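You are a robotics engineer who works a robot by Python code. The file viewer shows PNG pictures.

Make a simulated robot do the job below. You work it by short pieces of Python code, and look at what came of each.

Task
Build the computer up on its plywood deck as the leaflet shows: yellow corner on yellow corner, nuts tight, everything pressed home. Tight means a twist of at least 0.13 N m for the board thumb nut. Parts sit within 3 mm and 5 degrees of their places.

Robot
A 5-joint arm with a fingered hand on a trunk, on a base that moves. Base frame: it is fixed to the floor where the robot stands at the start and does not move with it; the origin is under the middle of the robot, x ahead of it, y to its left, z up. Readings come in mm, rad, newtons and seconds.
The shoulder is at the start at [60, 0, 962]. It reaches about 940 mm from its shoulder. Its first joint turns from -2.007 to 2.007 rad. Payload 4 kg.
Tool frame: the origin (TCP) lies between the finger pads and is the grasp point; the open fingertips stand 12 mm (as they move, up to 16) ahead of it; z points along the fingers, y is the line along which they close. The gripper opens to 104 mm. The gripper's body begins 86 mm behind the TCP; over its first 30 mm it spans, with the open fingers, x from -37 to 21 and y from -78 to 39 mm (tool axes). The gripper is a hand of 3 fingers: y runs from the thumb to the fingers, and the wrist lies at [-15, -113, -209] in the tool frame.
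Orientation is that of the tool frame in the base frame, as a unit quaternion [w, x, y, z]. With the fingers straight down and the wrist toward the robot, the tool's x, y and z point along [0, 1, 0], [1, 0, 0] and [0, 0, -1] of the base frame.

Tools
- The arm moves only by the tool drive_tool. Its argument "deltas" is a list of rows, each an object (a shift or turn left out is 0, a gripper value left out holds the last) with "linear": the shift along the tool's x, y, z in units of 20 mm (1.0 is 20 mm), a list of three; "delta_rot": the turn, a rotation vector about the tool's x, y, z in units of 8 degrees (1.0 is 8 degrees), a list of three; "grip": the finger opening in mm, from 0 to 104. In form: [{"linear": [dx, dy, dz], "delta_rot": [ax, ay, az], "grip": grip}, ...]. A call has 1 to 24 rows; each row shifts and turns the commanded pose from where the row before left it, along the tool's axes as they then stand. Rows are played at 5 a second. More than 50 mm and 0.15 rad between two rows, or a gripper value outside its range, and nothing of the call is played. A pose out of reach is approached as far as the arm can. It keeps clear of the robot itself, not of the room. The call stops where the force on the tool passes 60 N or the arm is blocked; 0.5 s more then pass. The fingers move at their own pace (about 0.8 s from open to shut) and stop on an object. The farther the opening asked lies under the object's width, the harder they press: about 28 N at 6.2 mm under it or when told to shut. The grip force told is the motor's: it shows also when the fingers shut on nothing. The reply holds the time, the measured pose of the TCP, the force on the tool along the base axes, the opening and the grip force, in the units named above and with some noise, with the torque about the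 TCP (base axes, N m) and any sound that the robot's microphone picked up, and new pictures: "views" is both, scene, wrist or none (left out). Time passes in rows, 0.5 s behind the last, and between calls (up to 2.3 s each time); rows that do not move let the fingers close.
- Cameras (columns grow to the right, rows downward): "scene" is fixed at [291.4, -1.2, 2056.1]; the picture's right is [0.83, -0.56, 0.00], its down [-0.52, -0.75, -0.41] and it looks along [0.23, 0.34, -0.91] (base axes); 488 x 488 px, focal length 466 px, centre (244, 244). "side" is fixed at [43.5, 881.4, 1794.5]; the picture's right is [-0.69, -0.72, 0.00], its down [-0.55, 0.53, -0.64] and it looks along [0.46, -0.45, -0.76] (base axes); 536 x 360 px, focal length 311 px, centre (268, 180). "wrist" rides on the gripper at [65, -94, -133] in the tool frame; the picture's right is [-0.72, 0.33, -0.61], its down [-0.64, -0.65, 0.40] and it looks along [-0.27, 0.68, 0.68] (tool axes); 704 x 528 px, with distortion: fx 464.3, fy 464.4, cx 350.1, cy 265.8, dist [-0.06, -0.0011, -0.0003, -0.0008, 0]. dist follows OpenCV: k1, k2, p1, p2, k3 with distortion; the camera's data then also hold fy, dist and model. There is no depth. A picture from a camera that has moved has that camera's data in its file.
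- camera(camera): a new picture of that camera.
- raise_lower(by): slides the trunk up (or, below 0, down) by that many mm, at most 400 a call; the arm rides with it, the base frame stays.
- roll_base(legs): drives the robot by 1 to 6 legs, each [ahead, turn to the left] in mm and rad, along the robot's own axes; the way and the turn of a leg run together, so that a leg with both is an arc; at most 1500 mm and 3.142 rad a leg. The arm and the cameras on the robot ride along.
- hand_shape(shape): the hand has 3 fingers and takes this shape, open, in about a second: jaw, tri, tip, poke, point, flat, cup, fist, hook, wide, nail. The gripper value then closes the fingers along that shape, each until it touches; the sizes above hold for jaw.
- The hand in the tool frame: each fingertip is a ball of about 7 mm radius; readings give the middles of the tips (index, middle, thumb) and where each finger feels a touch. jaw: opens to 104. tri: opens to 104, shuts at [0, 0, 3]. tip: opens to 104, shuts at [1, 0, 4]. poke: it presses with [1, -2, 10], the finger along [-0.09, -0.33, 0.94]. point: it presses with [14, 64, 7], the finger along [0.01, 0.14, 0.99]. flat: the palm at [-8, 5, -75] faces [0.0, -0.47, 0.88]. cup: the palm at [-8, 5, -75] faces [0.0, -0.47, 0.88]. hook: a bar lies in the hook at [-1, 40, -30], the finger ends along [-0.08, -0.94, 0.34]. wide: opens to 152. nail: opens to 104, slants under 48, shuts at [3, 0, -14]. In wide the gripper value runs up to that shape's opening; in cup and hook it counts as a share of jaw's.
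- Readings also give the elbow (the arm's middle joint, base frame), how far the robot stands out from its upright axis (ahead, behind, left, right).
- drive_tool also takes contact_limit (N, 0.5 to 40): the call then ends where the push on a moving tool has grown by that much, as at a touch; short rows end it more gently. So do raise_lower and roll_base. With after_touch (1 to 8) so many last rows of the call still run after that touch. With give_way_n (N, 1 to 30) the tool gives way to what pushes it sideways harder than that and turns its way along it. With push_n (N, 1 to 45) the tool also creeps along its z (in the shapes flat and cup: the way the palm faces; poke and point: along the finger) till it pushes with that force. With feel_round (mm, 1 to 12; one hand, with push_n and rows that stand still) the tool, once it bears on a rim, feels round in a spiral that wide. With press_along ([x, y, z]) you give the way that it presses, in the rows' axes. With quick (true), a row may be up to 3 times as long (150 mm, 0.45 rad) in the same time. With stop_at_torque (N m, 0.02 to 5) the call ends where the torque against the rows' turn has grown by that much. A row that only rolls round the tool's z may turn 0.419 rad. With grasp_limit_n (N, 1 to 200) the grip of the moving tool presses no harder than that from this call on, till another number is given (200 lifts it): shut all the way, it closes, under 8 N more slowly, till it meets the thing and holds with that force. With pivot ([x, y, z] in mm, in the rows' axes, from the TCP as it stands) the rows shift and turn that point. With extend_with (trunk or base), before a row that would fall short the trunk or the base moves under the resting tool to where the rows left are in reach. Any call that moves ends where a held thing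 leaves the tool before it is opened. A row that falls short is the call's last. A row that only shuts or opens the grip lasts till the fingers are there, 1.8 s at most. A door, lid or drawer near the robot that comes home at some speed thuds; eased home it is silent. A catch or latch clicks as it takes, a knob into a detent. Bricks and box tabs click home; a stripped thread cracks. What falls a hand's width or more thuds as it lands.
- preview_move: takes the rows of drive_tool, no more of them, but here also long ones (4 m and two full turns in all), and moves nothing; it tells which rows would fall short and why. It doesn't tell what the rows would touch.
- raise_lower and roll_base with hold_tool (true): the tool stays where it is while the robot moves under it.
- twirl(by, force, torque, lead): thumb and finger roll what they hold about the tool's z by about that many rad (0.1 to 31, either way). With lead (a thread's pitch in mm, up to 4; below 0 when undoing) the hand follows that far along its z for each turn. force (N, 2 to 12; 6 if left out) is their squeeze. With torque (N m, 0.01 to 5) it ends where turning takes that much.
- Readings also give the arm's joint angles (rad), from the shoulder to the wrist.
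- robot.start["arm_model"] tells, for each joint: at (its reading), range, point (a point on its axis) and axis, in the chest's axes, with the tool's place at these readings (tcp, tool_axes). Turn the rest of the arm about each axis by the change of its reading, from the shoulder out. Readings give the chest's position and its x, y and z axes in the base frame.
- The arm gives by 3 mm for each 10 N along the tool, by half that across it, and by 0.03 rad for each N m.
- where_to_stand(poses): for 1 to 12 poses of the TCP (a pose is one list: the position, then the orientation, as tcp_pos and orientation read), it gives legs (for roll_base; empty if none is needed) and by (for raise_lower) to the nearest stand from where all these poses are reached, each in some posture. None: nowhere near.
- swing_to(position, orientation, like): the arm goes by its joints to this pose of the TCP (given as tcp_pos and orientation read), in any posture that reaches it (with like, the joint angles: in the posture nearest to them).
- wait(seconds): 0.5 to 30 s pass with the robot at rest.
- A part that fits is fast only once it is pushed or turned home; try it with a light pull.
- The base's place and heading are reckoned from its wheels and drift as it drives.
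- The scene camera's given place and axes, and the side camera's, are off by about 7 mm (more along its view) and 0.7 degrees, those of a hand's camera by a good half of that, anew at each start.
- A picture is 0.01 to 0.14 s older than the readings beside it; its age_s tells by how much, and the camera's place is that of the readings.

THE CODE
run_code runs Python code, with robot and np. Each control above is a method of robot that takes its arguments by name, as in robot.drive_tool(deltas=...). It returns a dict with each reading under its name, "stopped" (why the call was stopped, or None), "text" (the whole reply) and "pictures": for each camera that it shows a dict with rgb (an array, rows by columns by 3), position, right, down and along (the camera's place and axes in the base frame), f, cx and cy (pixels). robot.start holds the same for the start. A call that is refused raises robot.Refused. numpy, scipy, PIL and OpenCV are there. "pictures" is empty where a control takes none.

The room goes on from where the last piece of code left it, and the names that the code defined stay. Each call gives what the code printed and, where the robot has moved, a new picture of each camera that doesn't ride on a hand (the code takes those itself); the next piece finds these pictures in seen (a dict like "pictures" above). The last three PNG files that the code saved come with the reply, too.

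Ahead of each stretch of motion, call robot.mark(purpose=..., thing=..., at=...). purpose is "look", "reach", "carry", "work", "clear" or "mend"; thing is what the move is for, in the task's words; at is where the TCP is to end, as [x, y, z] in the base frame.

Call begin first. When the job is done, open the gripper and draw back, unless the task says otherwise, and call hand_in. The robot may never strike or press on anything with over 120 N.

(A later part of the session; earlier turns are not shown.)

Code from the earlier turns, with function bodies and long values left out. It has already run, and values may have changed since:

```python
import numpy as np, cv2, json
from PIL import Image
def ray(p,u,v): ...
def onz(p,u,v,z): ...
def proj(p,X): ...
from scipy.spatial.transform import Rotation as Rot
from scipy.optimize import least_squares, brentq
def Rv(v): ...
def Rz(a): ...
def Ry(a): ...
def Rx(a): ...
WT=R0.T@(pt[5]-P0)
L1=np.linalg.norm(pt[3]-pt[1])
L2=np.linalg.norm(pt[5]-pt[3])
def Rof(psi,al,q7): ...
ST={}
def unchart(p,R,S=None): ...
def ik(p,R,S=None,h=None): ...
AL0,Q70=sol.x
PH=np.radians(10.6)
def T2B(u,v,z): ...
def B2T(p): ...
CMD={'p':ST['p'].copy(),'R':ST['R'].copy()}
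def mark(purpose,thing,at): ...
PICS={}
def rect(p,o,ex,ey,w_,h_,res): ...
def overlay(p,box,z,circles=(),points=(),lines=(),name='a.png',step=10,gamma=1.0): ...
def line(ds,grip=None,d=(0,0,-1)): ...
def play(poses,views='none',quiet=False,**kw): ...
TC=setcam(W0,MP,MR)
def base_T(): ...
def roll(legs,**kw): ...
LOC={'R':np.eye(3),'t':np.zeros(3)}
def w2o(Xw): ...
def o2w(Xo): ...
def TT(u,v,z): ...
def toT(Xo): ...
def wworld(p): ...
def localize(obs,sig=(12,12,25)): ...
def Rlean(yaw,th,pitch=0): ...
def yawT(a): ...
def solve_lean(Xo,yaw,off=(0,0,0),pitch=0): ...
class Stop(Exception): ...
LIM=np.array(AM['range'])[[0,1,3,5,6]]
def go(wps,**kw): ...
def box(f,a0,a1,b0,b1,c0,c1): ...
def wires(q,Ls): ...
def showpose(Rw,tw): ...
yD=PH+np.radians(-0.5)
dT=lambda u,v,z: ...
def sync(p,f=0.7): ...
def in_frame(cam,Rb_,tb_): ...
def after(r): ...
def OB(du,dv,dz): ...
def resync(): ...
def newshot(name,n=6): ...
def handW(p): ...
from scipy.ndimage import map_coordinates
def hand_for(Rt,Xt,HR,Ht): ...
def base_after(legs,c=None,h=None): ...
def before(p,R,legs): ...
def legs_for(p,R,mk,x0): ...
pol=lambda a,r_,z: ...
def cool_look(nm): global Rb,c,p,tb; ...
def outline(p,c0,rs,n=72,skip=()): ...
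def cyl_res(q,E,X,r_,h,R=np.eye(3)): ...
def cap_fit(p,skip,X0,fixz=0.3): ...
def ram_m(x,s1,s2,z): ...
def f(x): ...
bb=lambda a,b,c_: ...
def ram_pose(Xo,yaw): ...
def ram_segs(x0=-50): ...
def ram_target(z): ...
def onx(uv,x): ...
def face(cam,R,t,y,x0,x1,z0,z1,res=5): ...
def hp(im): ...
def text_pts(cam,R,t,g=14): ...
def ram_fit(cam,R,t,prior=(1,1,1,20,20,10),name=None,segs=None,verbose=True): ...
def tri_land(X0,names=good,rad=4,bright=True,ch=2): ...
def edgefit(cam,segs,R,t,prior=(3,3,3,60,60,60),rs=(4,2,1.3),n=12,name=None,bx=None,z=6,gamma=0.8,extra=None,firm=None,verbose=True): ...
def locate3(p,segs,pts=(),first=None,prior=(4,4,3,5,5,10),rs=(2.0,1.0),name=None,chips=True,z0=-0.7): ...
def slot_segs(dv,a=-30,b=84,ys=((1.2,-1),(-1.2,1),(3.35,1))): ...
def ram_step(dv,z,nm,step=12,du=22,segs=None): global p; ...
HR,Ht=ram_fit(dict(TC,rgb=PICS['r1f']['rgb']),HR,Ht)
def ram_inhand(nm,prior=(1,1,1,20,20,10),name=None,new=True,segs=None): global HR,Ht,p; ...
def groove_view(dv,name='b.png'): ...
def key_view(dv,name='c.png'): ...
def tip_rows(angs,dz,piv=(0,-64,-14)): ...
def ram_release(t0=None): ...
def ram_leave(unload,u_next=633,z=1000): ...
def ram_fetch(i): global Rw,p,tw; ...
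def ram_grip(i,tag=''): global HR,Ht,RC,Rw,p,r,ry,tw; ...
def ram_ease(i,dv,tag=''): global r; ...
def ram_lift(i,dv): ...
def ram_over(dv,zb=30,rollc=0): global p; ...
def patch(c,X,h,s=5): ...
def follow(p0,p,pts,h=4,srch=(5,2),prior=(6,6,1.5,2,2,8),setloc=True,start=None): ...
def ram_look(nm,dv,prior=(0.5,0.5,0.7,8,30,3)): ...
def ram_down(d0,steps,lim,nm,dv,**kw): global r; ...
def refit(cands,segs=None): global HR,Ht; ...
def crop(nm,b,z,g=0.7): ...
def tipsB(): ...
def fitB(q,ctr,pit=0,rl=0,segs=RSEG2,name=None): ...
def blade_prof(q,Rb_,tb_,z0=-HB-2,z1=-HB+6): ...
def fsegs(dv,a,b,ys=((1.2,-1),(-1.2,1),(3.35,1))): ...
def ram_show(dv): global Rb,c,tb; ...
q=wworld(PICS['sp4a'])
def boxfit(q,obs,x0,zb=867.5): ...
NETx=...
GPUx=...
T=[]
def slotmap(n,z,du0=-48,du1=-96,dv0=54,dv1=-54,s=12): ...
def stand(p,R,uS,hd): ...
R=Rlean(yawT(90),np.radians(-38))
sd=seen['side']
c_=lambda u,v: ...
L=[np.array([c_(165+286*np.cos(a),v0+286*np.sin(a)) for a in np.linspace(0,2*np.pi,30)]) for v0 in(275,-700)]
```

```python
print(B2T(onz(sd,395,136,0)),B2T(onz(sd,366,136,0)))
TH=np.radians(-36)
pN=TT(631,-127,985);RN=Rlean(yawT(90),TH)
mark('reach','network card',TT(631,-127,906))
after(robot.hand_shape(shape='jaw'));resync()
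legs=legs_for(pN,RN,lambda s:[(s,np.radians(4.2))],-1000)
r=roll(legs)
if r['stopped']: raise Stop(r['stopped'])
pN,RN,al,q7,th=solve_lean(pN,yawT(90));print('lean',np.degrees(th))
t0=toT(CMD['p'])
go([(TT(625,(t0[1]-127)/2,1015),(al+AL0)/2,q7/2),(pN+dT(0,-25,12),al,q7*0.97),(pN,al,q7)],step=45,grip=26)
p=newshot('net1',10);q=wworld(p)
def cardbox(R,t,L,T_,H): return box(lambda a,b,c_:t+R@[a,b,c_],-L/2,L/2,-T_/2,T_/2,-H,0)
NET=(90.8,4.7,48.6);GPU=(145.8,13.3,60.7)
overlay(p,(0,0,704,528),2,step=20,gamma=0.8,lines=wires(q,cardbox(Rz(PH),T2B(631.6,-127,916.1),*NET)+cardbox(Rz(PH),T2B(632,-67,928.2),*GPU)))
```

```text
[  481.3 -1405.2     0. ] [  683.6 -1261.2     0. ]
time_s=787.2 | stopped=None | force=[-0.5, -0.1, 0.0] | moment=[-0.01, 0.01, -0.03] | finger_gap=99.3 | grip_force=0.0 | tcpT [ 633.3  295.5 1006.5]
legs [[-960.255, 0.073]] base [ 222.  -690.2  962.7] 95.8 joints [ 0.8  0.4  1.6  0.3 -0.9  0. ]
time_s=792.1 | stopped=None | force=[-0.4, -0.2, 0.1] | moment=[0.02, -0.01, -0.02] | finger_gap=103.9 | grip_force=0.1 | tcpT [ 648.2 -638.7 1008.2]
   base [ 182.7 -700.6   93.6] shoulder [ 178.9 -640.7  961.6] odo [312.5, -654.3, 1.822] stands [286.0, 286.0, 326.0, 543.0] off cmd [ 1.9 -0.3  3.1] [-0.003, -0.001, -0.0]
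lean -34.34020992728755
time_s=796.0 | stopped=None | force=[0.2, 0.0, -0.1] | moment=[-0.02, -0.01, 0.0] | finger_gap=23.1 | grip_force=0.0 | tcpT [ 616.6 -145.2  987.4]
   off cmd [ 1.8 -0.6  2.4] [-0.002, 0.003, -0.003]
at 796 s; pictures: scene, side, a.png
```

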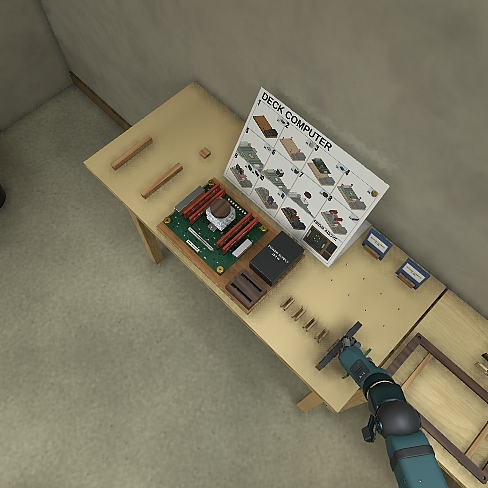

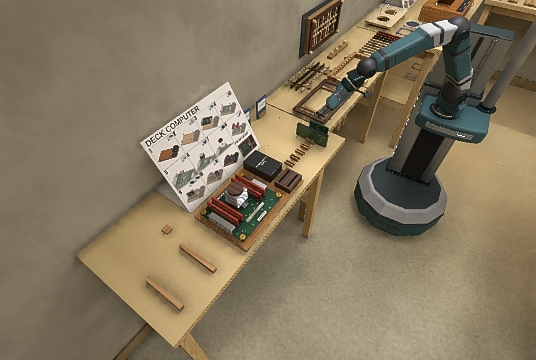

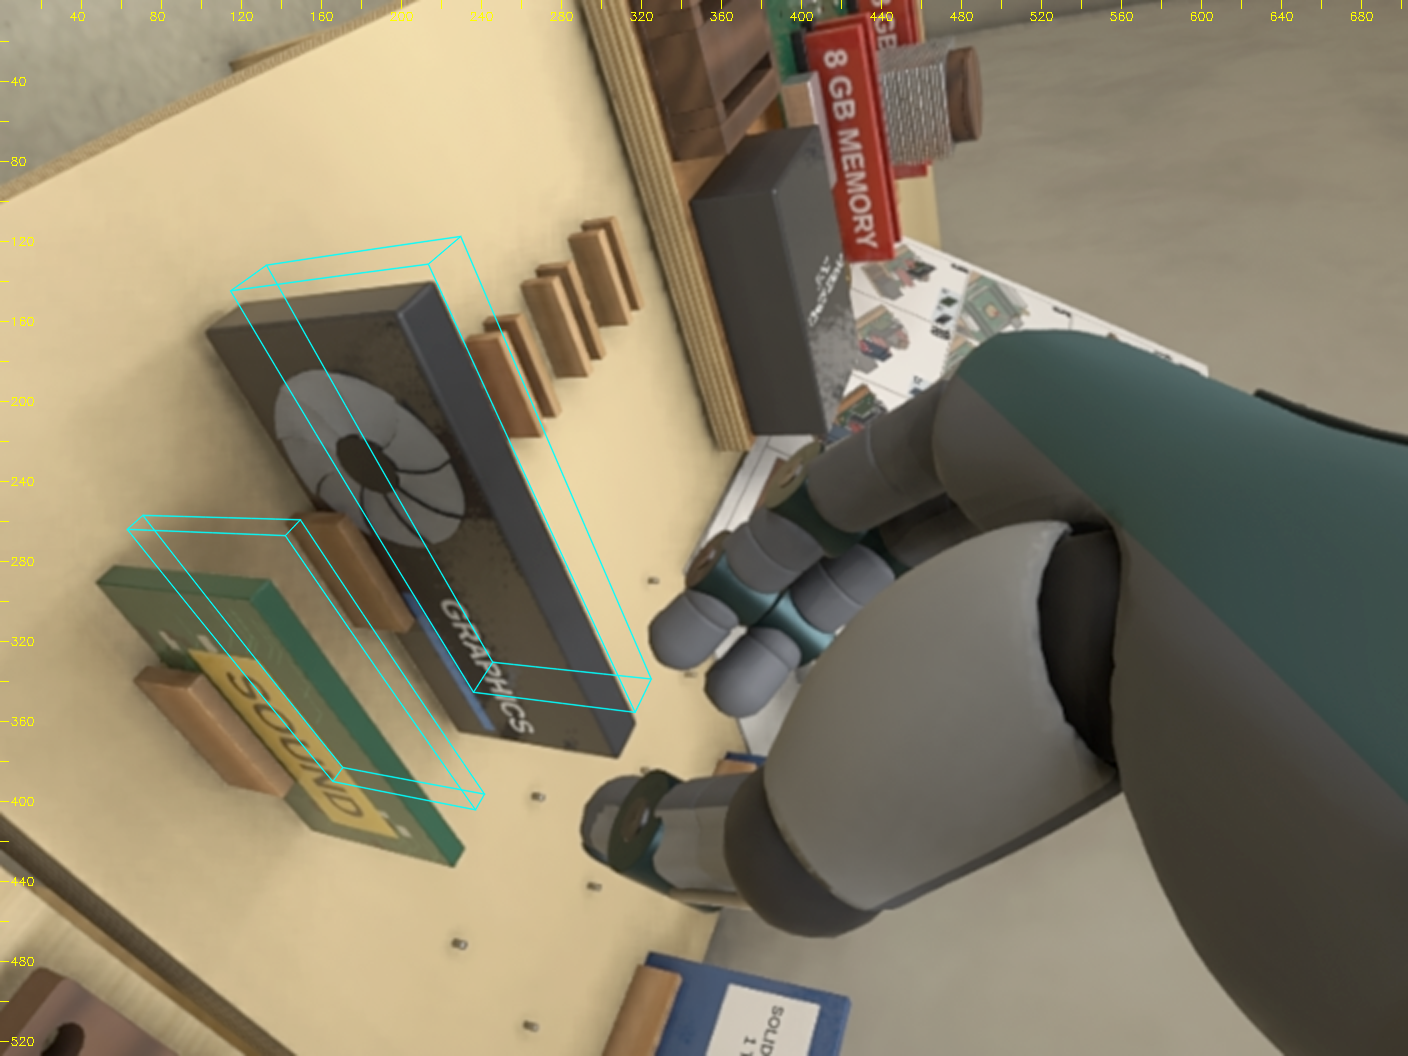

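```python
h_=lambda a,b:(a/2-0.25,b/2-0.25)
ON=[((-1,-1,1),h_(250.5,600)),((-1,1,1),h_(270,580)),((-1,-1,0),h_(97,582)),((-1,1,0),h_(113,566)),((1,-1,1),h_(453,866)),((1,1,1),h_(465,848)),((1,-1,0),h_(312,831))]
OG=[((-1,-1,1),h_(400,314)),((-1,1,1),h_(433,282)),((-1,-1,0),h_(206,332)),((-1,1,0),h_(241,302)),((1,-1,1),h_(617,758)),((1,1,1),h_(636,720)),((1,-1,0),h_(460,731))]
cpt=lambda x,s,zb=867.5:T2B(x[0],x[1],zb)+Rz(PH+x[2]/1000)@Rx(x[3]/1000)@(np.array(s)*[x[4]/2,x[5]/2,x[6]])
localize([(p,cpt(NETx,s),uv) for s,uv in ON]+[(p,cpt(GPUx,s),uv) for s,uv in OG],sig=(30,30,30))
q=wworld(p);print(B2T(q['position']))
NETy=boxfit(q,ON,NETx);GPUy=boxfit(q,OG,GPUx)
overlay(p,(30,260,250,450),6,step=10,gamma=0.7,lines=wires(q,cardbox(Rz(PH+NETy[2]/1000)@Rx(NETy[3]/1000),cpt(NETy,(0,0,1)),*NETy[4:])))
# finger joints on the index's outer side
tc=dict(TC,rgb=p['rgb'])
def onx(c,u,v,x): o,d=ray(c,u,v);return o+d*(x-o[0])/d[0]
print(p['tips'])
for uv in[(354,280),(395,238),(378,256),(430,205),(467,187)]: print(uv,onx(tc,*uv,14),onx(tc,*uv,6))
overlay(p,(280,150,520,480),3.5,step=10,gamma=0.6,name='b.png',lines=[proj(tc,np.array([[6,y,z] for z in np.linspace(10,-90,20)])) for y in(20,30,40,50,60)]+[proj(tc,np.array([[6,y,z] for y in np.linspace(10,70,20)])) for z in(0,-20,-40,-60)])
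```

```text
localize [  6.7 -12.3   1.6] res px [ 0.3 -0.4 -1.1  0.8 -0.3 -0.2  0.1  0.2  0.6  0.3 -0.5  1.   0.1 -1.   0.  -0.7  1.4 -0.2 -1.2 -0.3  0.6  0.7  1.7 -0.4  1.1  1.  -0.7 -0.6] shoulderT [ 217.2 -631.9  961.1] dyaw deg -2.96
[ 495.9 -209.6 1061. ]
[ 631.7 -127.1   -7.4   15.1   90.8    5.2   48.4] [ 0.3 -0.4 -0.4 -0.  -0.5  0.4  0.6  0.1  0.4  0.3 -0.2  0.  -0.1 -0.3  0.4]
[632.4 -67.   -5.4  12.9 146.1  13.3  59.6] [-0.9 -0.7  0.3 -0.1 -0.6 -0.   1.1  1.   0.7 -0.7 -0.   0.7 -0.4 -0.1  0.3]
[[5.7, 19.9, 4.5], [-11.6, 19.9, 4.0], [0.6, -20.0, 3.6]]
(354, 280) [ 14.   26.  -10.9] [ 6.  44.4  8. ]
(395, 238) [ 14.   39.5 -29.3] [  6.   59.8 -13.2]
(378, 256) [ 14.   33.5 -21.9] [ 6.  52.9 -4.7]
(430, 205) [ 14.   48.  -45.3] [  6.   69.7 -31.7]
(467, 187) [ 14.   42.3 -64.2] [  6.   63.1 -53.5]
at 796 s; pictures: a.png, b.png
```

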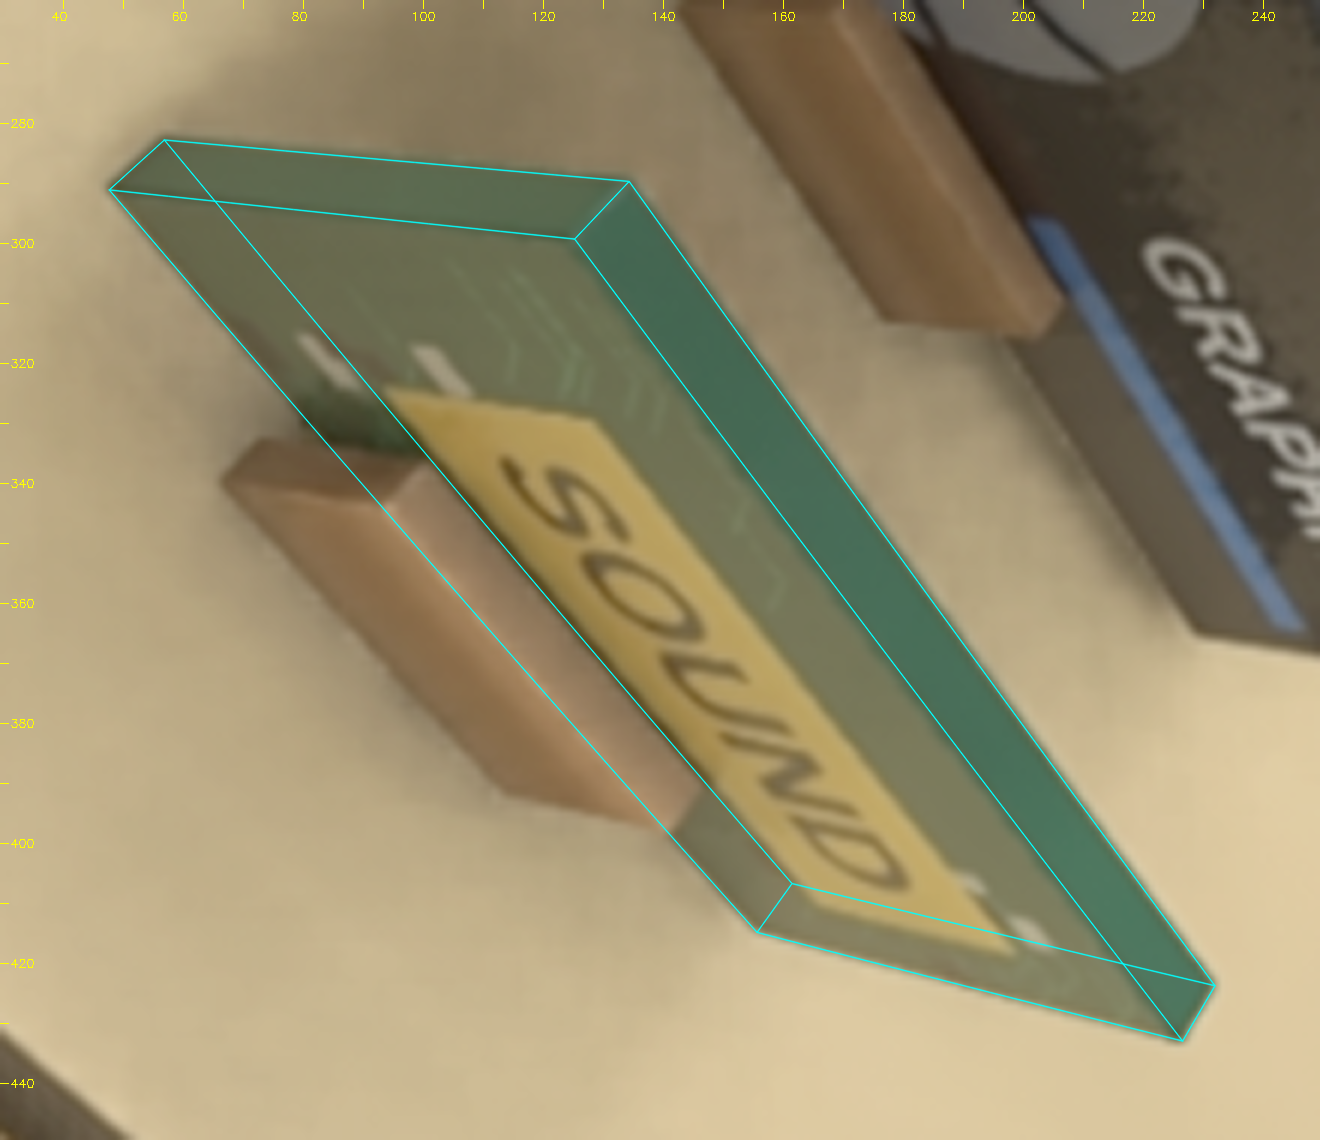

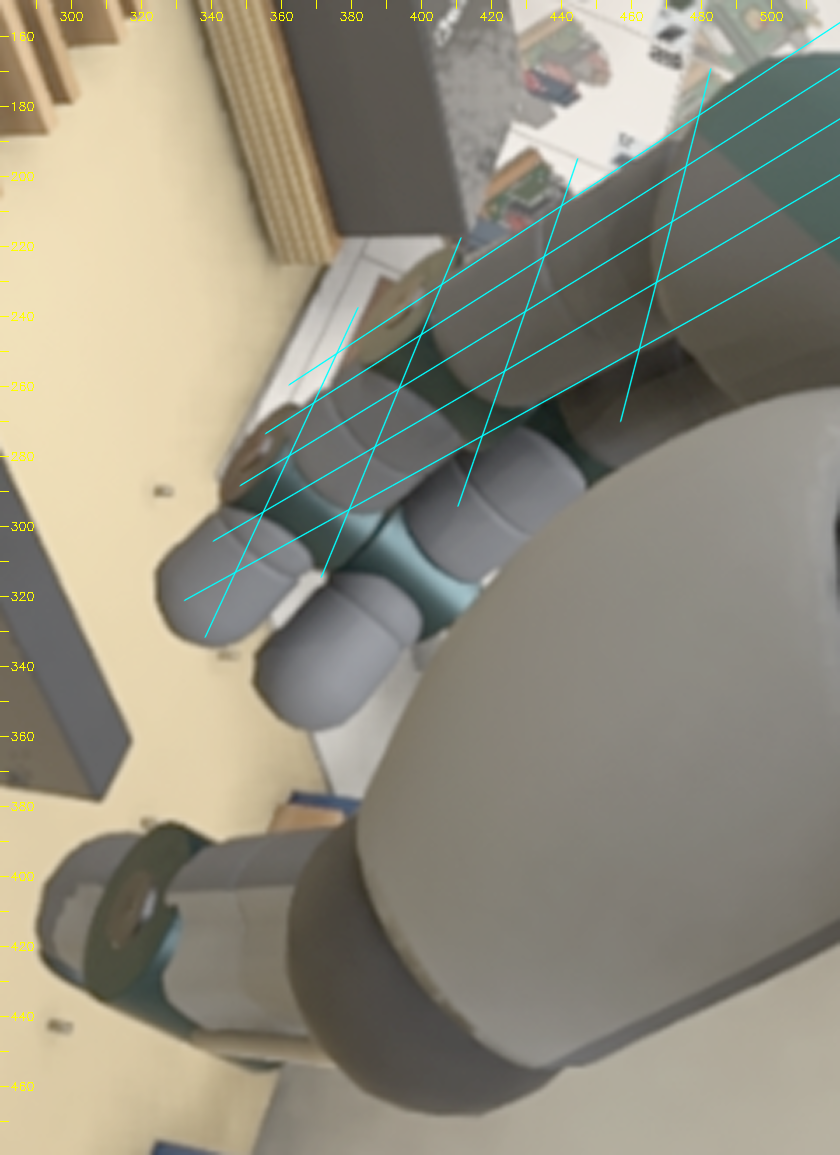

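```python
NET=(90.8,5.0,48.4);Rw,tw=Rz(PH+NETy[2]/1000)@Rx(NETy[3]/1000),cpt(NETy,(0,0,1))
qc=in_frame(q,Rw,tw)
def ony(c,u,v,y): o,d=ray(c,u,v);return o+d*(y-o[1])/d[1]
print([np.round(ony(qc,*uv,-2.5),1).tolist() for uv in[(93.5,324.3),(128.5,329.5),(198.7,418.7),(166,410.5)]])
im=rect(qc,np.array([-50,-2.5,4.]),np.array([1.,0,0]),np.array([0,0,-1.]),100,60,12);Image.fromarray((255*(im/255.)**0.7).astype(np.uint8)).save('b.png')
def card_target(depth,up=0):
    yaw=np.arctan2(Rw[1,1],Rw[0,1]);X=tw+Rw@[0,0,-depth]+[0,0,up]
    pp,RR,al,q7,th=solve_lean(w2o(X),yaw+np.arctan2(LOC['R'][1,0],LOC['R'][0,0]),off=(0,0,4));print('  lean',round(np.degrees(th),1));return pp,al,q7
sync(p,0.8);pp,al,q7=card_target(12,24)
go([(pp,al,q7)],step=22,grip=18)
p=newshot('net2',8);q=wworld(p)
overlay(p,(100,220,420,500),4,step=10,gamma=0.7,lines=wires(q,cardbox(Rw,tw,*NET)))
```

```text
[[-27.0, -2.5, -34.8], [-27.0, -2.5, -12.7], [37.4, -2.5, -13.2], [37.3, -2.5, -35.3]]
  lean -35.1
time_s=797.3 | stopped=None | force=[0.0, 1.2, 0.4] | moment=[-0.01, -0.02, 0.01] | finger_gap=18.7 | grip_force=0.1 | tcpT [ 617.1 -155.3  932.2]
   off cmd [-0.1  2.2  1.1] [0.0, 0.004, -0.002]
at 797 s; pictures: scene, side, b.png, a.png
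```

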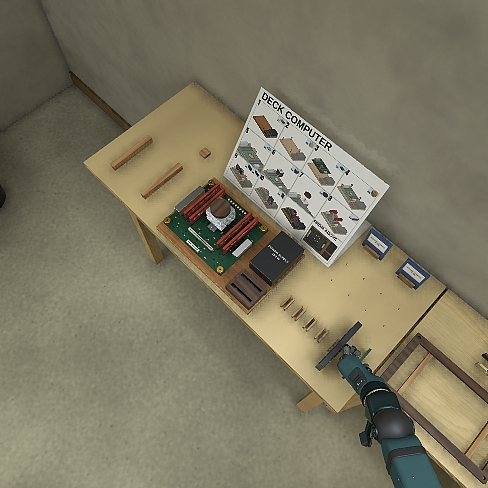

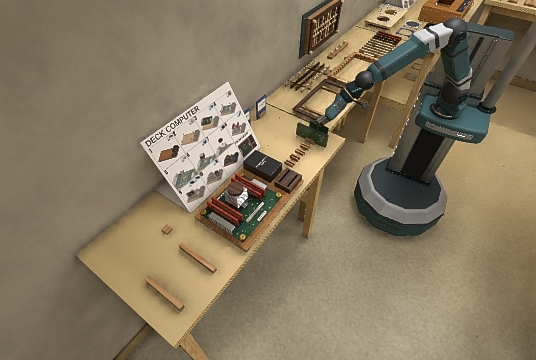

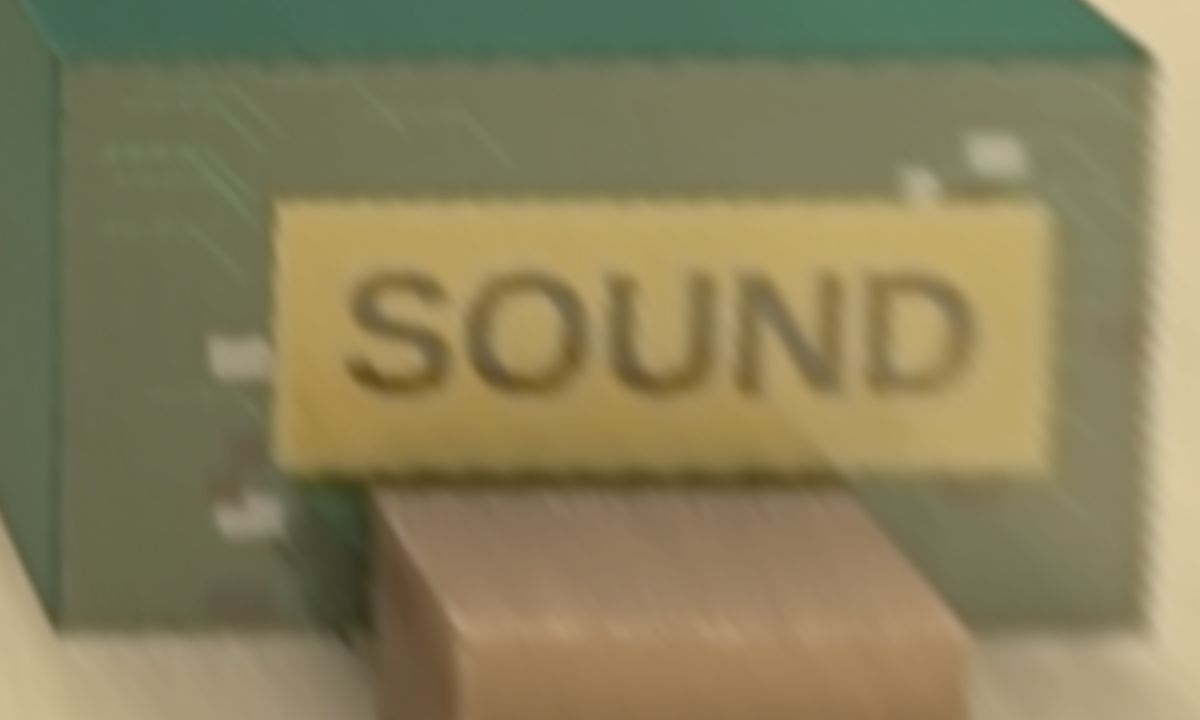

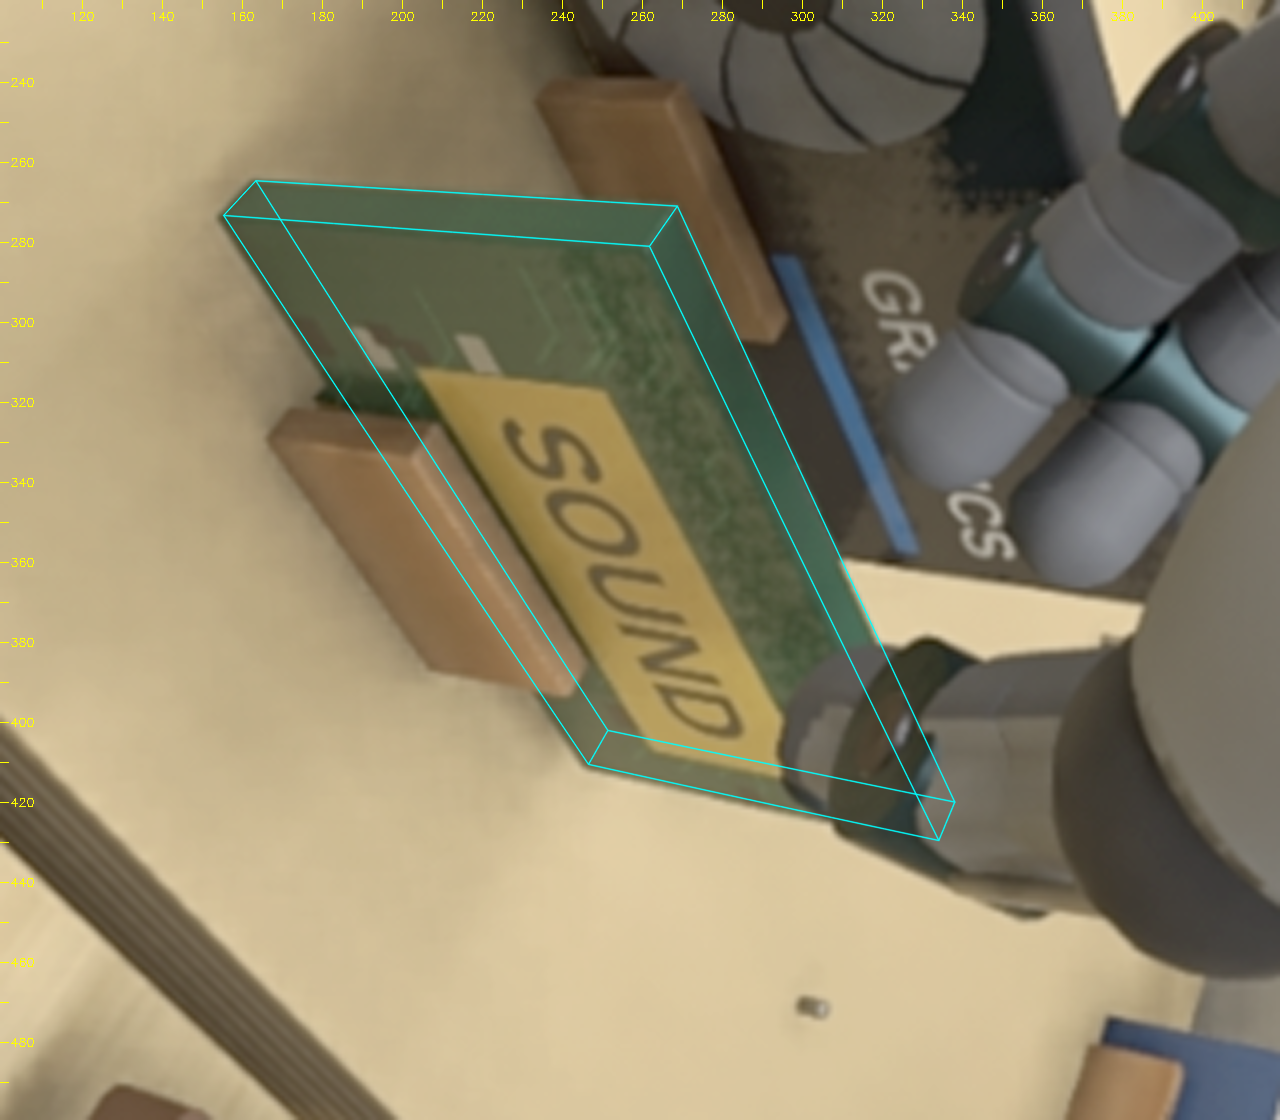

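```python
LUM=(1,1,1);YEL=(1,0.6,-0.8)
def net_segs(blade=False,hold=False):
    a,b,h=NET[0]/2,NET[1]/2,NET[2]
    S=[((-27,-b,-15),(-27,-b,-33),YEL),((37.3,-b,-20),(37.3,-b,-33),YEL),((-25,-b,-12.9),(-9,-b,-12.9),YEL),((-25,-b,-35),(35,-b,-35),YEL),
       ((-a,b,-3),(-a,b,-h+3),LUM),((-a+2,-b,-h),(-24,-b,-h),LUM),((26,-b,-h),(a-2,-b,-h),LUM),((a,-b,-26),(a,-b,-h+2),LUM),((-a+2,b,0),(-18,b,0),(1,-0.3,0))]
    if hold: S.pop(3)
    return S
Rw,tw=edgefit(q,net_segs(hold=True),Rw,tw,prior=(1,1,0.3,10,2,5),rs=(2.5,1.2));showpose(Rw,tw)
ph,Rh=handW(p);print('tips',np.round([Rw.T@(ph+Rh@np.array(t_)-tw) for t_ in p['tips']],1).tolist())
e=np.array([0,0,-12.])-Rw.T@(ph+Rh@[0,0,4]-tw);print(e)
p1=CMD['p']+LOC['R']@Rw@e;al,q7,_,_=unchart(CMD['p'],CMD['R'])
go([(p1,al,q7)],step=12,quiet=True)
p=newshot('net3',6);q=wworld(p);ph,Rh=handW(p)
Rw,tw=edgefit(q,net_segs(hold=True),Rw,tw,prior=(1,1,0.5,10,2,5),rs=(2.5,1.2),name='a.png',z=5)
print('tips',np.round([Rw.T@(ph+Rh@np.array(t_)-tw) for t_ in p['tips']],1).tolist(),ST['r']['force'] if 'r' in ST else '')
print('hand in card',np.round(np.degrees(Rot.from_matrix(Rw.T@Rh@Ry(np.radians(35)).T.T@Rof(0,AL0,0).T@Rz(np.pi/2).T).as_rotvec()),1))
```

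```text
edgefit 94 of 96 med [ 0.3  0.   0.5 -0.4 -0.1  0.1  0.  -0.1] shift [-0.5 -0.7  0.2 -9.6 -0.5 -2. ] sd [0.2 0.3 0.2 2.8 1.7 1.4]
  centre [ 631.1 -128.4  916.1] rot about u,v,z deg [0.32, 0.07, -0.54]
tips [[-3.9, 17.9, 7.7], [9.6, 19.3, 18.4], [-0.1, -16.1, 12.3]]
[ -0.5  -1.6 -23.6]
  edgefit 71 of 96 med [ 0.5 -1.1  0.1 -0.2 -0.   0.   0.3 -1.1] shift [ 0.  -0.2  0.2 -2.7  0.4  2.7] sd [0.3 0.4 0.3 3.8 1.7 2.1]
tips [[-2.8, 17.1, -18.1], [10.7, 18.4, -7.4], [0.9, -16.9, -13.5]] [-0.3, 0.0, -0.6]
hand in card [-0.1 -0.  -0.2]
at 798 s; pictures: scene, side, a.png
```

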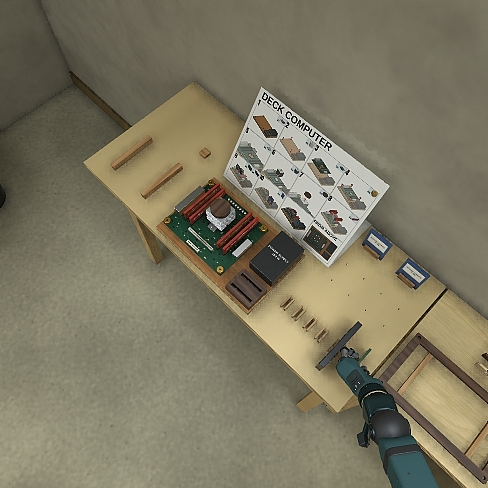

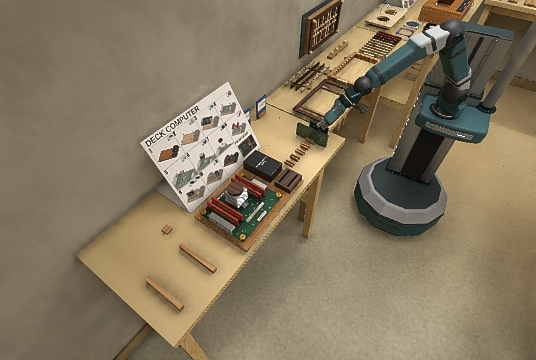

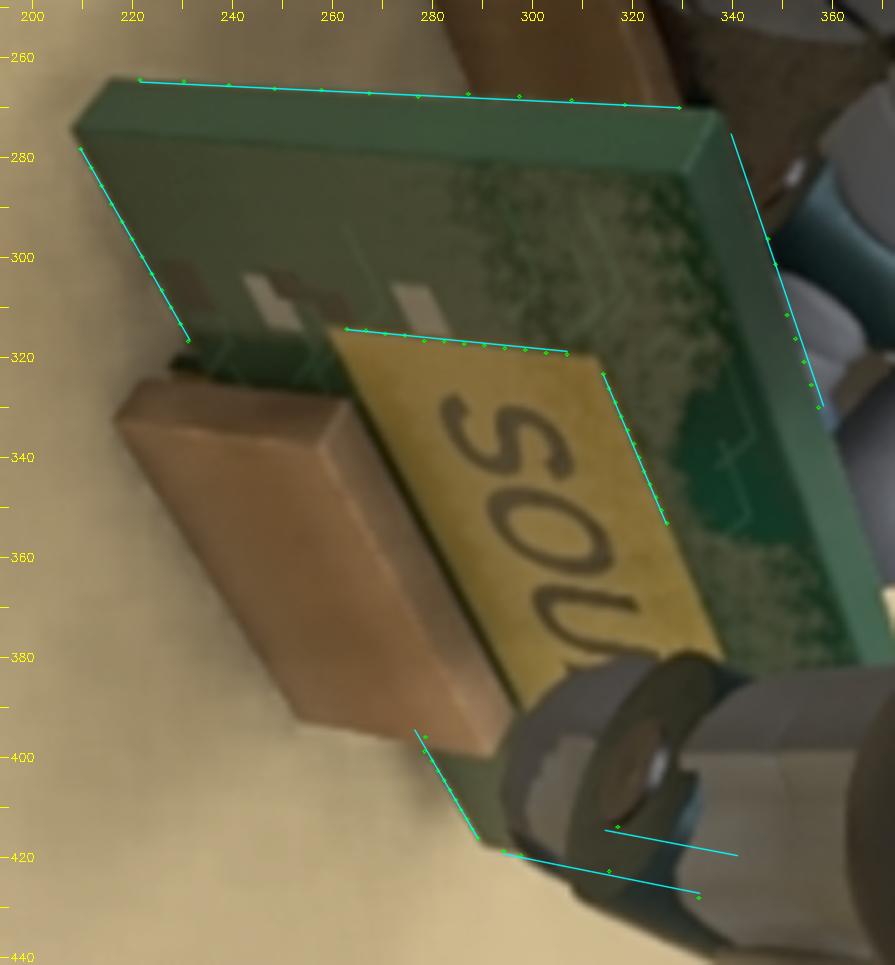

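```python
p1=CMD['p']+LOC['R']@Rw@[0,-0.4,0]
r=play([(p1,CMD['R'],0),(p1,CMD['R'],0)],grasp_limit_n=22);print(r['fingertips'])
assert r['grip_force']>10 and r['finger_gap']>1
ph1=ph+(p1-p['cp'])@LOC['R'];HR,Ht=Rh.T@Rw,Rh.T@(tw-ph1)
mark('carry','sound card',OB(-86.75,0,46))
r=play(line([3,6,10,14],d=(0,0,1)));print(r['fingertips'])
p=newshot('net4',10);tc=dict(TC,rgb=p['rgb'])
def net_segs(blade=False):
    a,b,h=NET[0]/2,NET[1]/2,NET[2]
    return [((-27,-b,-15),(-27,-b,-33),YEL),((-25,-b,-12.9),(-4,-b,-12.9),YEL),((-25,-b,-35),(8,-b,-35),YEL),
       ((-a,b,-3),(-a,b,-h+3),LUM),((-a+2,-b,-h),(-22,-b,-h),LUM),((22,-b,-h),(a-4,-b,-h),LUM),((-a+2,b,0),(-18,b,0),(1,-0.3,0)),((-a,-b+0.6,-h),(-a,b-0.6,-h),LUM)]
HR,Ht=edgefit(tc,net_segs(),HR,Ht,prior=(2,2,2,40,40,40),rs=(4,2,1.2),name='a.png',z=5);print(Ht,np.round(HR,3))
qc=in_frame(tc,HR,Ht);im=rect(qc,np.array([-50,-0.8,-36.]),np.array([1.,0,0]),np.array([0,0,-1.]),100,28,13);Image.fromarray((255*(im/255.)**0.7).astype(np.uint8)).save('b.png')
```

```text
time_s=800.0 | stopped=None | force=[-0.4, 1.5, -0.1] | moment=[0.06, -0.01, 0.01] | finger_gap=0.4 | grip_force=21.9 | tcpT [ 617.4 -158.1  906.7]
   > touch: [[5.8, 2.9, 3.7], [-10.7, 2.5, 4.0], [0.5, -3.8, 3.3]]
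   off cmd [ 1.   1.4 -0.8] [-0.001, 0.0, -0.004]
[[6.0, 7.0, 3.9], [-10.1, 8.6, 4.3], [-0.6, -6.3, 2.5]]
Traceback (most recent call last):
  File "code274", line 3, in <module>
    assert r['grip_force']>10 and r['finger_gap']>1
           ^^^^^^^^^^^^^^^^^^^^^^^^^^^^^^^^^^^^^^^^
AssertionError
at 800 s; pictures: scene, side
```

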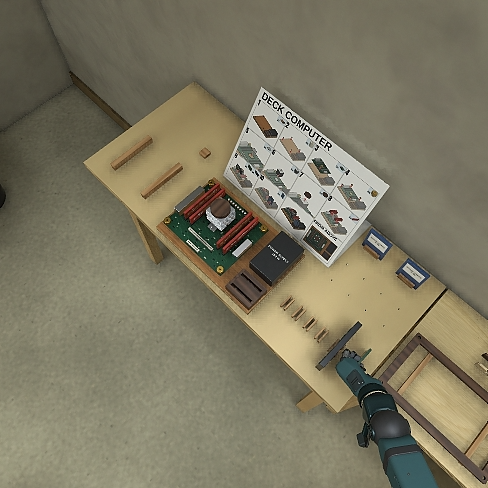

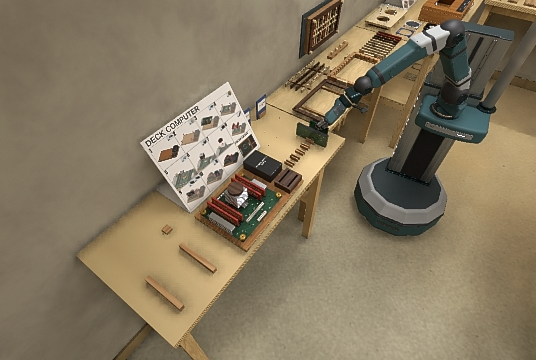

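```python
ph1=ph+(p1-p['cp'])@LOC['R'];HR,Ht=Rh.T@Rw,Rh.T@(tw-ph1)
mark('carry','sound card',OB(-86.75,0,46))
r=play(line([3,6,10,14,14],d=(0,0,1)));print(r['fingertips'])
p=newshot('net4',10);tc=dict(TC,rgb=p['rgb'])
def net_segs(blade=False):
    a,b,h=NET[0]/2,NET[1]/2,NET[2]
    return [((-27,-b,-15),(-27,-b,-33),YEL),((-25,-b,-12.9),(-4,-b,-12.9),YEL),((-25,-b,-35),(8,-b,-35),YEL),
       ((-a,b,-3),(-a,b,-h+3),LUM),((-a+2,-b,-h),(-22,-b,-h),LUM),((22,-b,-h),(a-4,-b,-h),LUM),((-a+2,b,0),(-18,b,0),(1,-0.3,0)),((-a,-b+0.6,-h),(-a,b-0.6,-h),LUM)]
HR,Ht=edgefit(tc,net_segs(),HR,Ht,prior=(2,2,2,40,40,40),rs=(4,2,1.2),name='a.png',z=5);print(Ht,np.round(HR,3))
qc=in_frame(tc,HR,Ht);im=rect(qc,np.array([-50,-0.8,-36.]),np.array([1.,0,0]),np.array([0,0,-1.]),100,28,13);Image.fromarray((255*(im/255.)**0.7).astype(np.uint8)).save('b.png')
```

```text
time_s=801.5 | stopped=None | force=[-0.7, -0.1, -0.2] | moment=[-0.03, -0.01, -0.01] | finger_gap=0.3 | grip_force=22.3 | tcpT [ 616.2 -156.8  955.5]
   > touch: [[5.6, 2.1, 4.0], [-11.4, 3.4, 3.5], [-0.1, -2.8, 4.0]]
   off cmd [-0.4  2.4  1. ] [0.001, 0.002, -0.003]
[[6.0, 7.0, 3.9], [-10.1, 8.6, 4.3], [-0.6, -6.3, 2.5]]
  edgefit 86 of 96 med [ 0.  -0.   0.3 -0.8 -0.1 -0.1 -0.6  0. ] shift [-0.3 -1.1  0.8 30.3  0.7 -0.7] sd [0.1 0.5 0.6 3.1 6.4 6.8]
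[-7.2 -1.6 -7.7] [[-0.8  0.  -0.6]
 [-0.   1.   0. ]
 [ 0.6  0.  -0.8]]
at 802 s; pictures: scene, side, a.png, b.png
```

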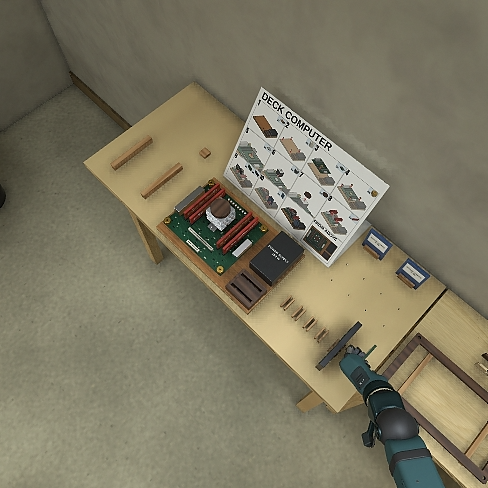

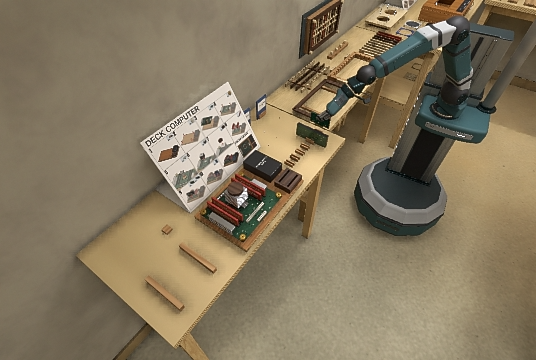

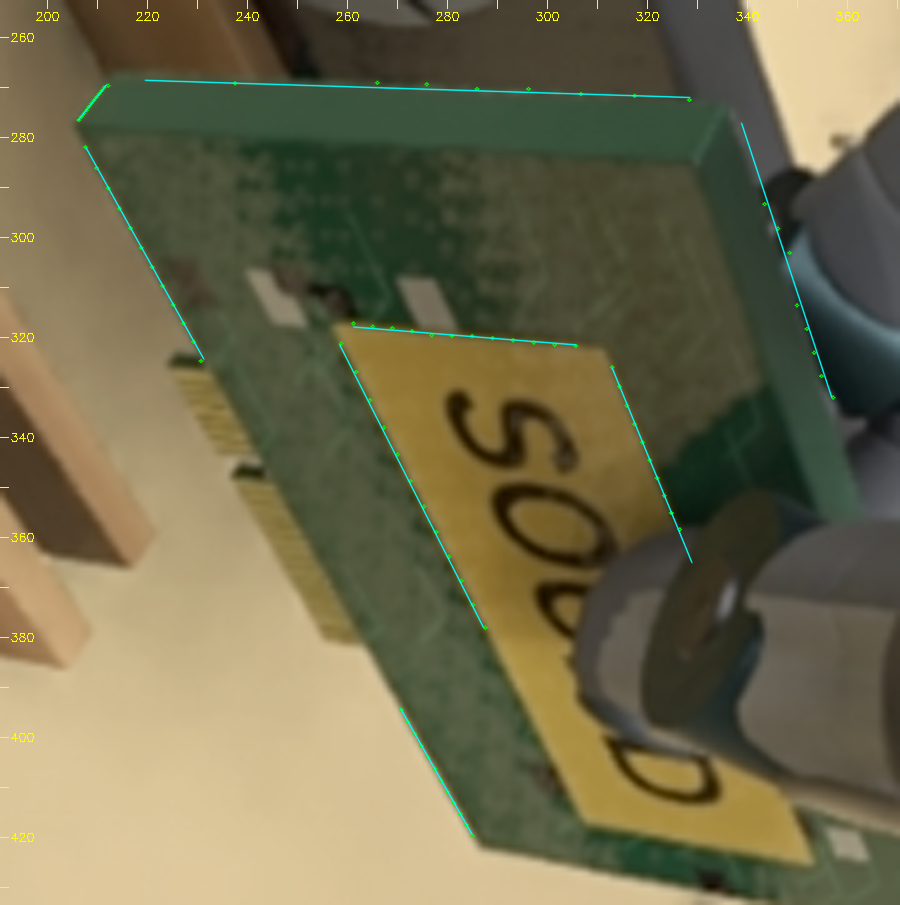

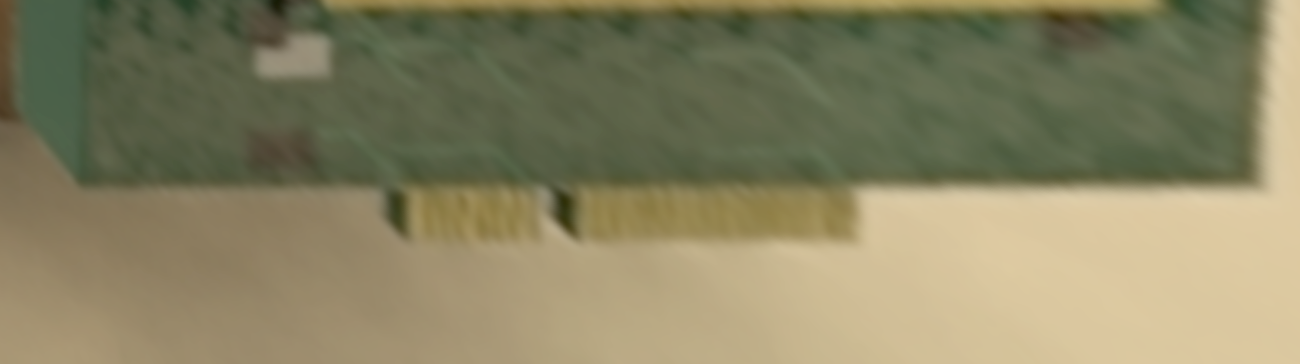

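```python
def edgepts(cam,a,b,w=(1,1,1),r=2.0,n=14):
    "subpixel edge points near the image of the segment a-b"
    g=cv2.GaussianBlur(cam['rgb'].astype(np.float32)@np.array(w,np.float32),(0,0),0.6);out=[]
    X=np.array([np.array(a,float)+(np.array(b,float)-a)*t for t in np.linspace(0,1,n)]);uv=proj(cam,X);d=uv[-1]-uv[0];d/=np.linalg.norm(d);nn=np.array([-d[1],d[0]]);s=np.arange(-r,r+.01,0.1)
    prof=[]
    for u in uv:
        f=lambda s:np.mean([map_coordinates(g,(u+k*d+s[:,None]*nn).T[::-1],order=3,prefilter=False) for k in(-1,0,1)],0)
        prof.append(f(s+0.5)-f(s-0.5))
    prof=np.array(prof);sg=np.sign(prof.sum(0)[np.abs(prof.sum(0)).argmax()])
    for u,pr in zip(uv,prof*sg):
        i=pr.argmax()
        if 0<i<len(s)-1 and pr[i]>6: out.append(u+s[i]*nn)
    return np.array(out)
def bundle(views,segf,d0,dsig,extra=None,r=(2.0,1.2)):
    "views: (cam,R,t,seg indices,prior); segf(dims) gives the segments"
    d=np.array(d0,float);Rs=[v[1] for v in views];ts=[v[2] for v in views]
    for rr in r:
        S=segf(d);O=[[(i,edgepts(in_frame(v[0],R,t),*S[i][:3],r=rr)) for i in v[3]] for v,R,t in zip(views,Rs,ts)]
        def f(x,split=False):
            dd=d+x[:len(d)];S=segf(dd);res=[];parts=[]
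            for k,(v,R,t) in enumerate(zip(views,Rs,ts)):
                y=x[len(d)+6*k:len(d)+6*k+6];R2,t2=Rv(y[3:]/1000)@R,t+y[:3]
                for i,U in O[k]:
                    if not len(U): parts.append((k,i,None));continue
                    Xs=np.linspace(S[i][0],S[i][1],9);uv=proj(v[0],Xs@R2.T+t2);j=np.clip(np.linalg.norm(U[:,None]-(uv[1:]+uv[:-1])[None]/2,axis=2).argmin(1),0,7)
                    e=uv[j+1]-uv[j];e/=np.linalg.norm(e,axis=1)[:,None];q_=(U-uv[j]);z=q_[:,0]*-e[:,1]+q_[:,1]*e[:,0];res.append(z/0.5);parts.append((k,i,round(float(np.median(z)),1)))
                res.append(np.r_[t2-v[2],1000*Rot.from_matrix(R2@v[1].T).as_rotvec()]/np.array(v[4]))
            if split: return parts
            RT_=[(Rv(x[len(d)+6*k+3:len(d)+6*k+6]/1000)@Rs[k],ts[k]+x[len(d)+6*k:len(d)+6*k+3]) for k in range(len(views))]
            return np.r_[np.hstack(res),(dd-d0)/np.array(dsig),extra(RT_,dd) if extra else []]
        s=least_squares(f,np.zeros(len(d)+6*len(views)),loss='soft_l1');x=s.x;parts=f(x,True)
        for k in range(len(views)): y=x[len(d)+6*k:len(d)+6*k+6];Rs[k]=Rv(y[3:]/1000)@Rs[k];ts[k]=ts[k]+y[:3]
        d=d+x[:len(d)]
    sd_=np.sqrt(np.diag(np.linalg.inv(s.jac.T@s.jac)))
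    print('dims',np.round(d,2).tolist(),'sd',np.round(sd_[:len(d)],2).tolist());print([[z for k,i,z in parts if k==kk] for kk in range(len(views))])
    return d,Rs,ts
def nsegs(d):
    a,b,h,lx0,lx1,lz0,lz1,hb,bl,yb=d
    return [((lx0,-b,-15),(lx0,-b,-33),YEL),((-25,-b,lz0),(-6,-b,lz0),YEL),((-25,-b,lz1),(8,-b,lz1),YEL),((lx1,-b,-20),(lx1,-b,-33),YEL),
       ((-a,b,-3),(-a,b,-h+3),(1,-0.6,0.3)),((-a+2,-b,-h),(-24,-b,-h),LUM),((29,-b,-h),(a-2,-b,-h),LUM),((a,-b,-26),(a,-b,-h+2),LUM),((-a,-b+0.6,-h),(-a,b-0.6,-h),LUM),
       ((-a+2,b,0),(-20,b,0),(1,-1,0.5)),((-a,-b,-3),(-a,-b,-h+3),(1,-1,0)),((-a+2,-b,0),(-10,-b,0),(1,-1,0)),((20,-b,lz1),(35,-b,lz1),YEL),
       ((-3,yb,-h-hb),(bl-1,yb,-h-hb),LUM),((bl,yb,-h-hb+0.8),(bl,yb,-h-3.2),LUM),((-bl,yb,-h-hb+0.8),(-bl,yb,-h-3.2),LUM)]
D0=[45.4,2.5,48.4,-27,37.3,-12.9,-35,6.6,17.4,-0.7]
q1,q2,q3=[wworld(PICS[n]) for n in('net1','net2','net3')]
def same(RT_,dd): 
    o=[]
    for k in(1,2): o+=list((RT_[k][1]-RT_[0][1])/0.5)+list(Rot.from_matrix(RT_[k][0]@RT_[0][0].T).as_rotvec()/0.004)
    return np.r_[o,(RT_[3][0][:,1]@(np.array([0,0.2,3.8])-RT_[3][1]))/0.7]
big=(5,5,5,50,50,50)
dN,Rs,ts=bundle([(q1,Rw,tw+[0.5,0.9,0],[0,1,3,4,5,6,7,8,9,10,11],big),(q2,Rw,tw,[0,1,3,4,5,6,7,8,9,10,11],big),(q3,Rw,tw,[0,1,4,5,8,10,11],big),(tc,HR,Ht,list(range(16)),big)],nsegs,D0,[2,1,2,2,2,2,2,1,1,1],extra=same)
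for R_,t_ in zip(Rs[:3],ts[:3]): showpose(R_,t_)
print(ts[3],np.round(Rs[3],3).tolist(),Rs[3][:,1]@(np.array([0,0.2,3.8])-ts[3]))
```

```text
dims [45.73, 2.82, 48.93, -27.52, 37.25, -12.19, -34.8, 6.77, 17.82, -0.73] sd [0.25, 0.03, 0.4, 0.21, 0.22, 0.13, 0.3, 0.14, 0.12, 0.11]
[[0.1, -0.0, 0.1, -0.1, -0.0, -0.0, -0.0, -0.0, -0.2, None, 0.2], [0.0, -0.0, -0.0, -0.0, -0.1, -0.0, -0.1, -0.1, -0.0, None, None], [0.0, -0.0, -0.1, -0.1, -0.1, None, None], [0.0, -0.1, -0.1, -0.0, -0.1, -0.0, -0.0, 0.1, -0.1, 0.1, 0.2, None, 0.1, 0.0, 0.0, -0.0]]
  centre [ 632.3 -127.5  915.2] rot about u,v,z deg [1.16, 0.12, -0.4]
  centre [ 632.4 -127.8  915.3] rot about u,v,z deg [1.09, 0.09, -0.47]
  centre [ 633.  -127.7  915.1] rot about u,v,z deg [1.24, 0.09, -0.38]
[-8.1 -0.1 -4.8] [[-0.816, -0.004, -0.578], [-0.01, 1.0, 0.007], [0.577, 0.011, -0.816]] 0.33246391594254904
at 802 s; pictures: none, as the robot has not moved
```

```python
HR,Ht=Rs[3],ts[3];HN=dN[2]+dN[7];NET=(2*dN[0],2*dN[1],dN[2])
RC_=Rz(yD-np.pi/2)   # card frame on the deck
pS,RS=hand_for(LOC['R']@RC_,OB(-86.75,0,HN+32),HR,Ht)
mk=lambda s:[(s,-0.045),(90,-0.45)]
legs=legs_for(pS,RS,mk,1250)
c_,h_2,S_=base_after(legs);print('shoulder',toT(S_),'joints low',np.round(ik(pS-[0,0,35],RS,S_,h_2),2),'high',np.round(ik(pS+[0,0,70],RS,S_,h_2),2))
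pB,RB=before(pS+[0,0,70],RS,legs);print('before',toT(pB),unchart(pB,RB))
sc=seen['scene'];L=[]
for k in(1,2):
    cc=base_after(legs[:k])[0];L.append(np.array([proj(sc,o2w(cc)*[1,1,0]+290*np.array([np.cos(a),np.sin(a),0])) for a in np.linspace(0,2*np.pi,30)]))
c1,h1,S1=base_after(legs[:1]);print('card at the end of leg 1',toT(c1+Rz(h1-ST['h'])@(pB-ST['c'])))
overlay(sc,(0,0,488,488),2,lines=L,step=20,gamma=0.7)
```

```text
legs [[1271.774, -0.045], [90.0, -0.45]] base [121.4 663.  961.1] 68.2 joints [ 1.8  0.   2.1  0.2 -0.9 -0. ]
shoulder [143.8 718.7 961.1] joints low [ 1.8  0.1  2.1  0.1 -0.9 -0. ] high [ 1.8 -0.   1.9  0.4 -0.9 -0. ]
before [ 738.8 -719.4 1044.2] (np.float64(2.2756649047854633), np.float64(-0.8606595558080381), np.float64(-3.590173834313229e-12), np.float64(-0.0007932901599250335))
card at the end of leg 1 [ 620.7  523.8 1044.2]
at 802 s; pictures: a.png
```

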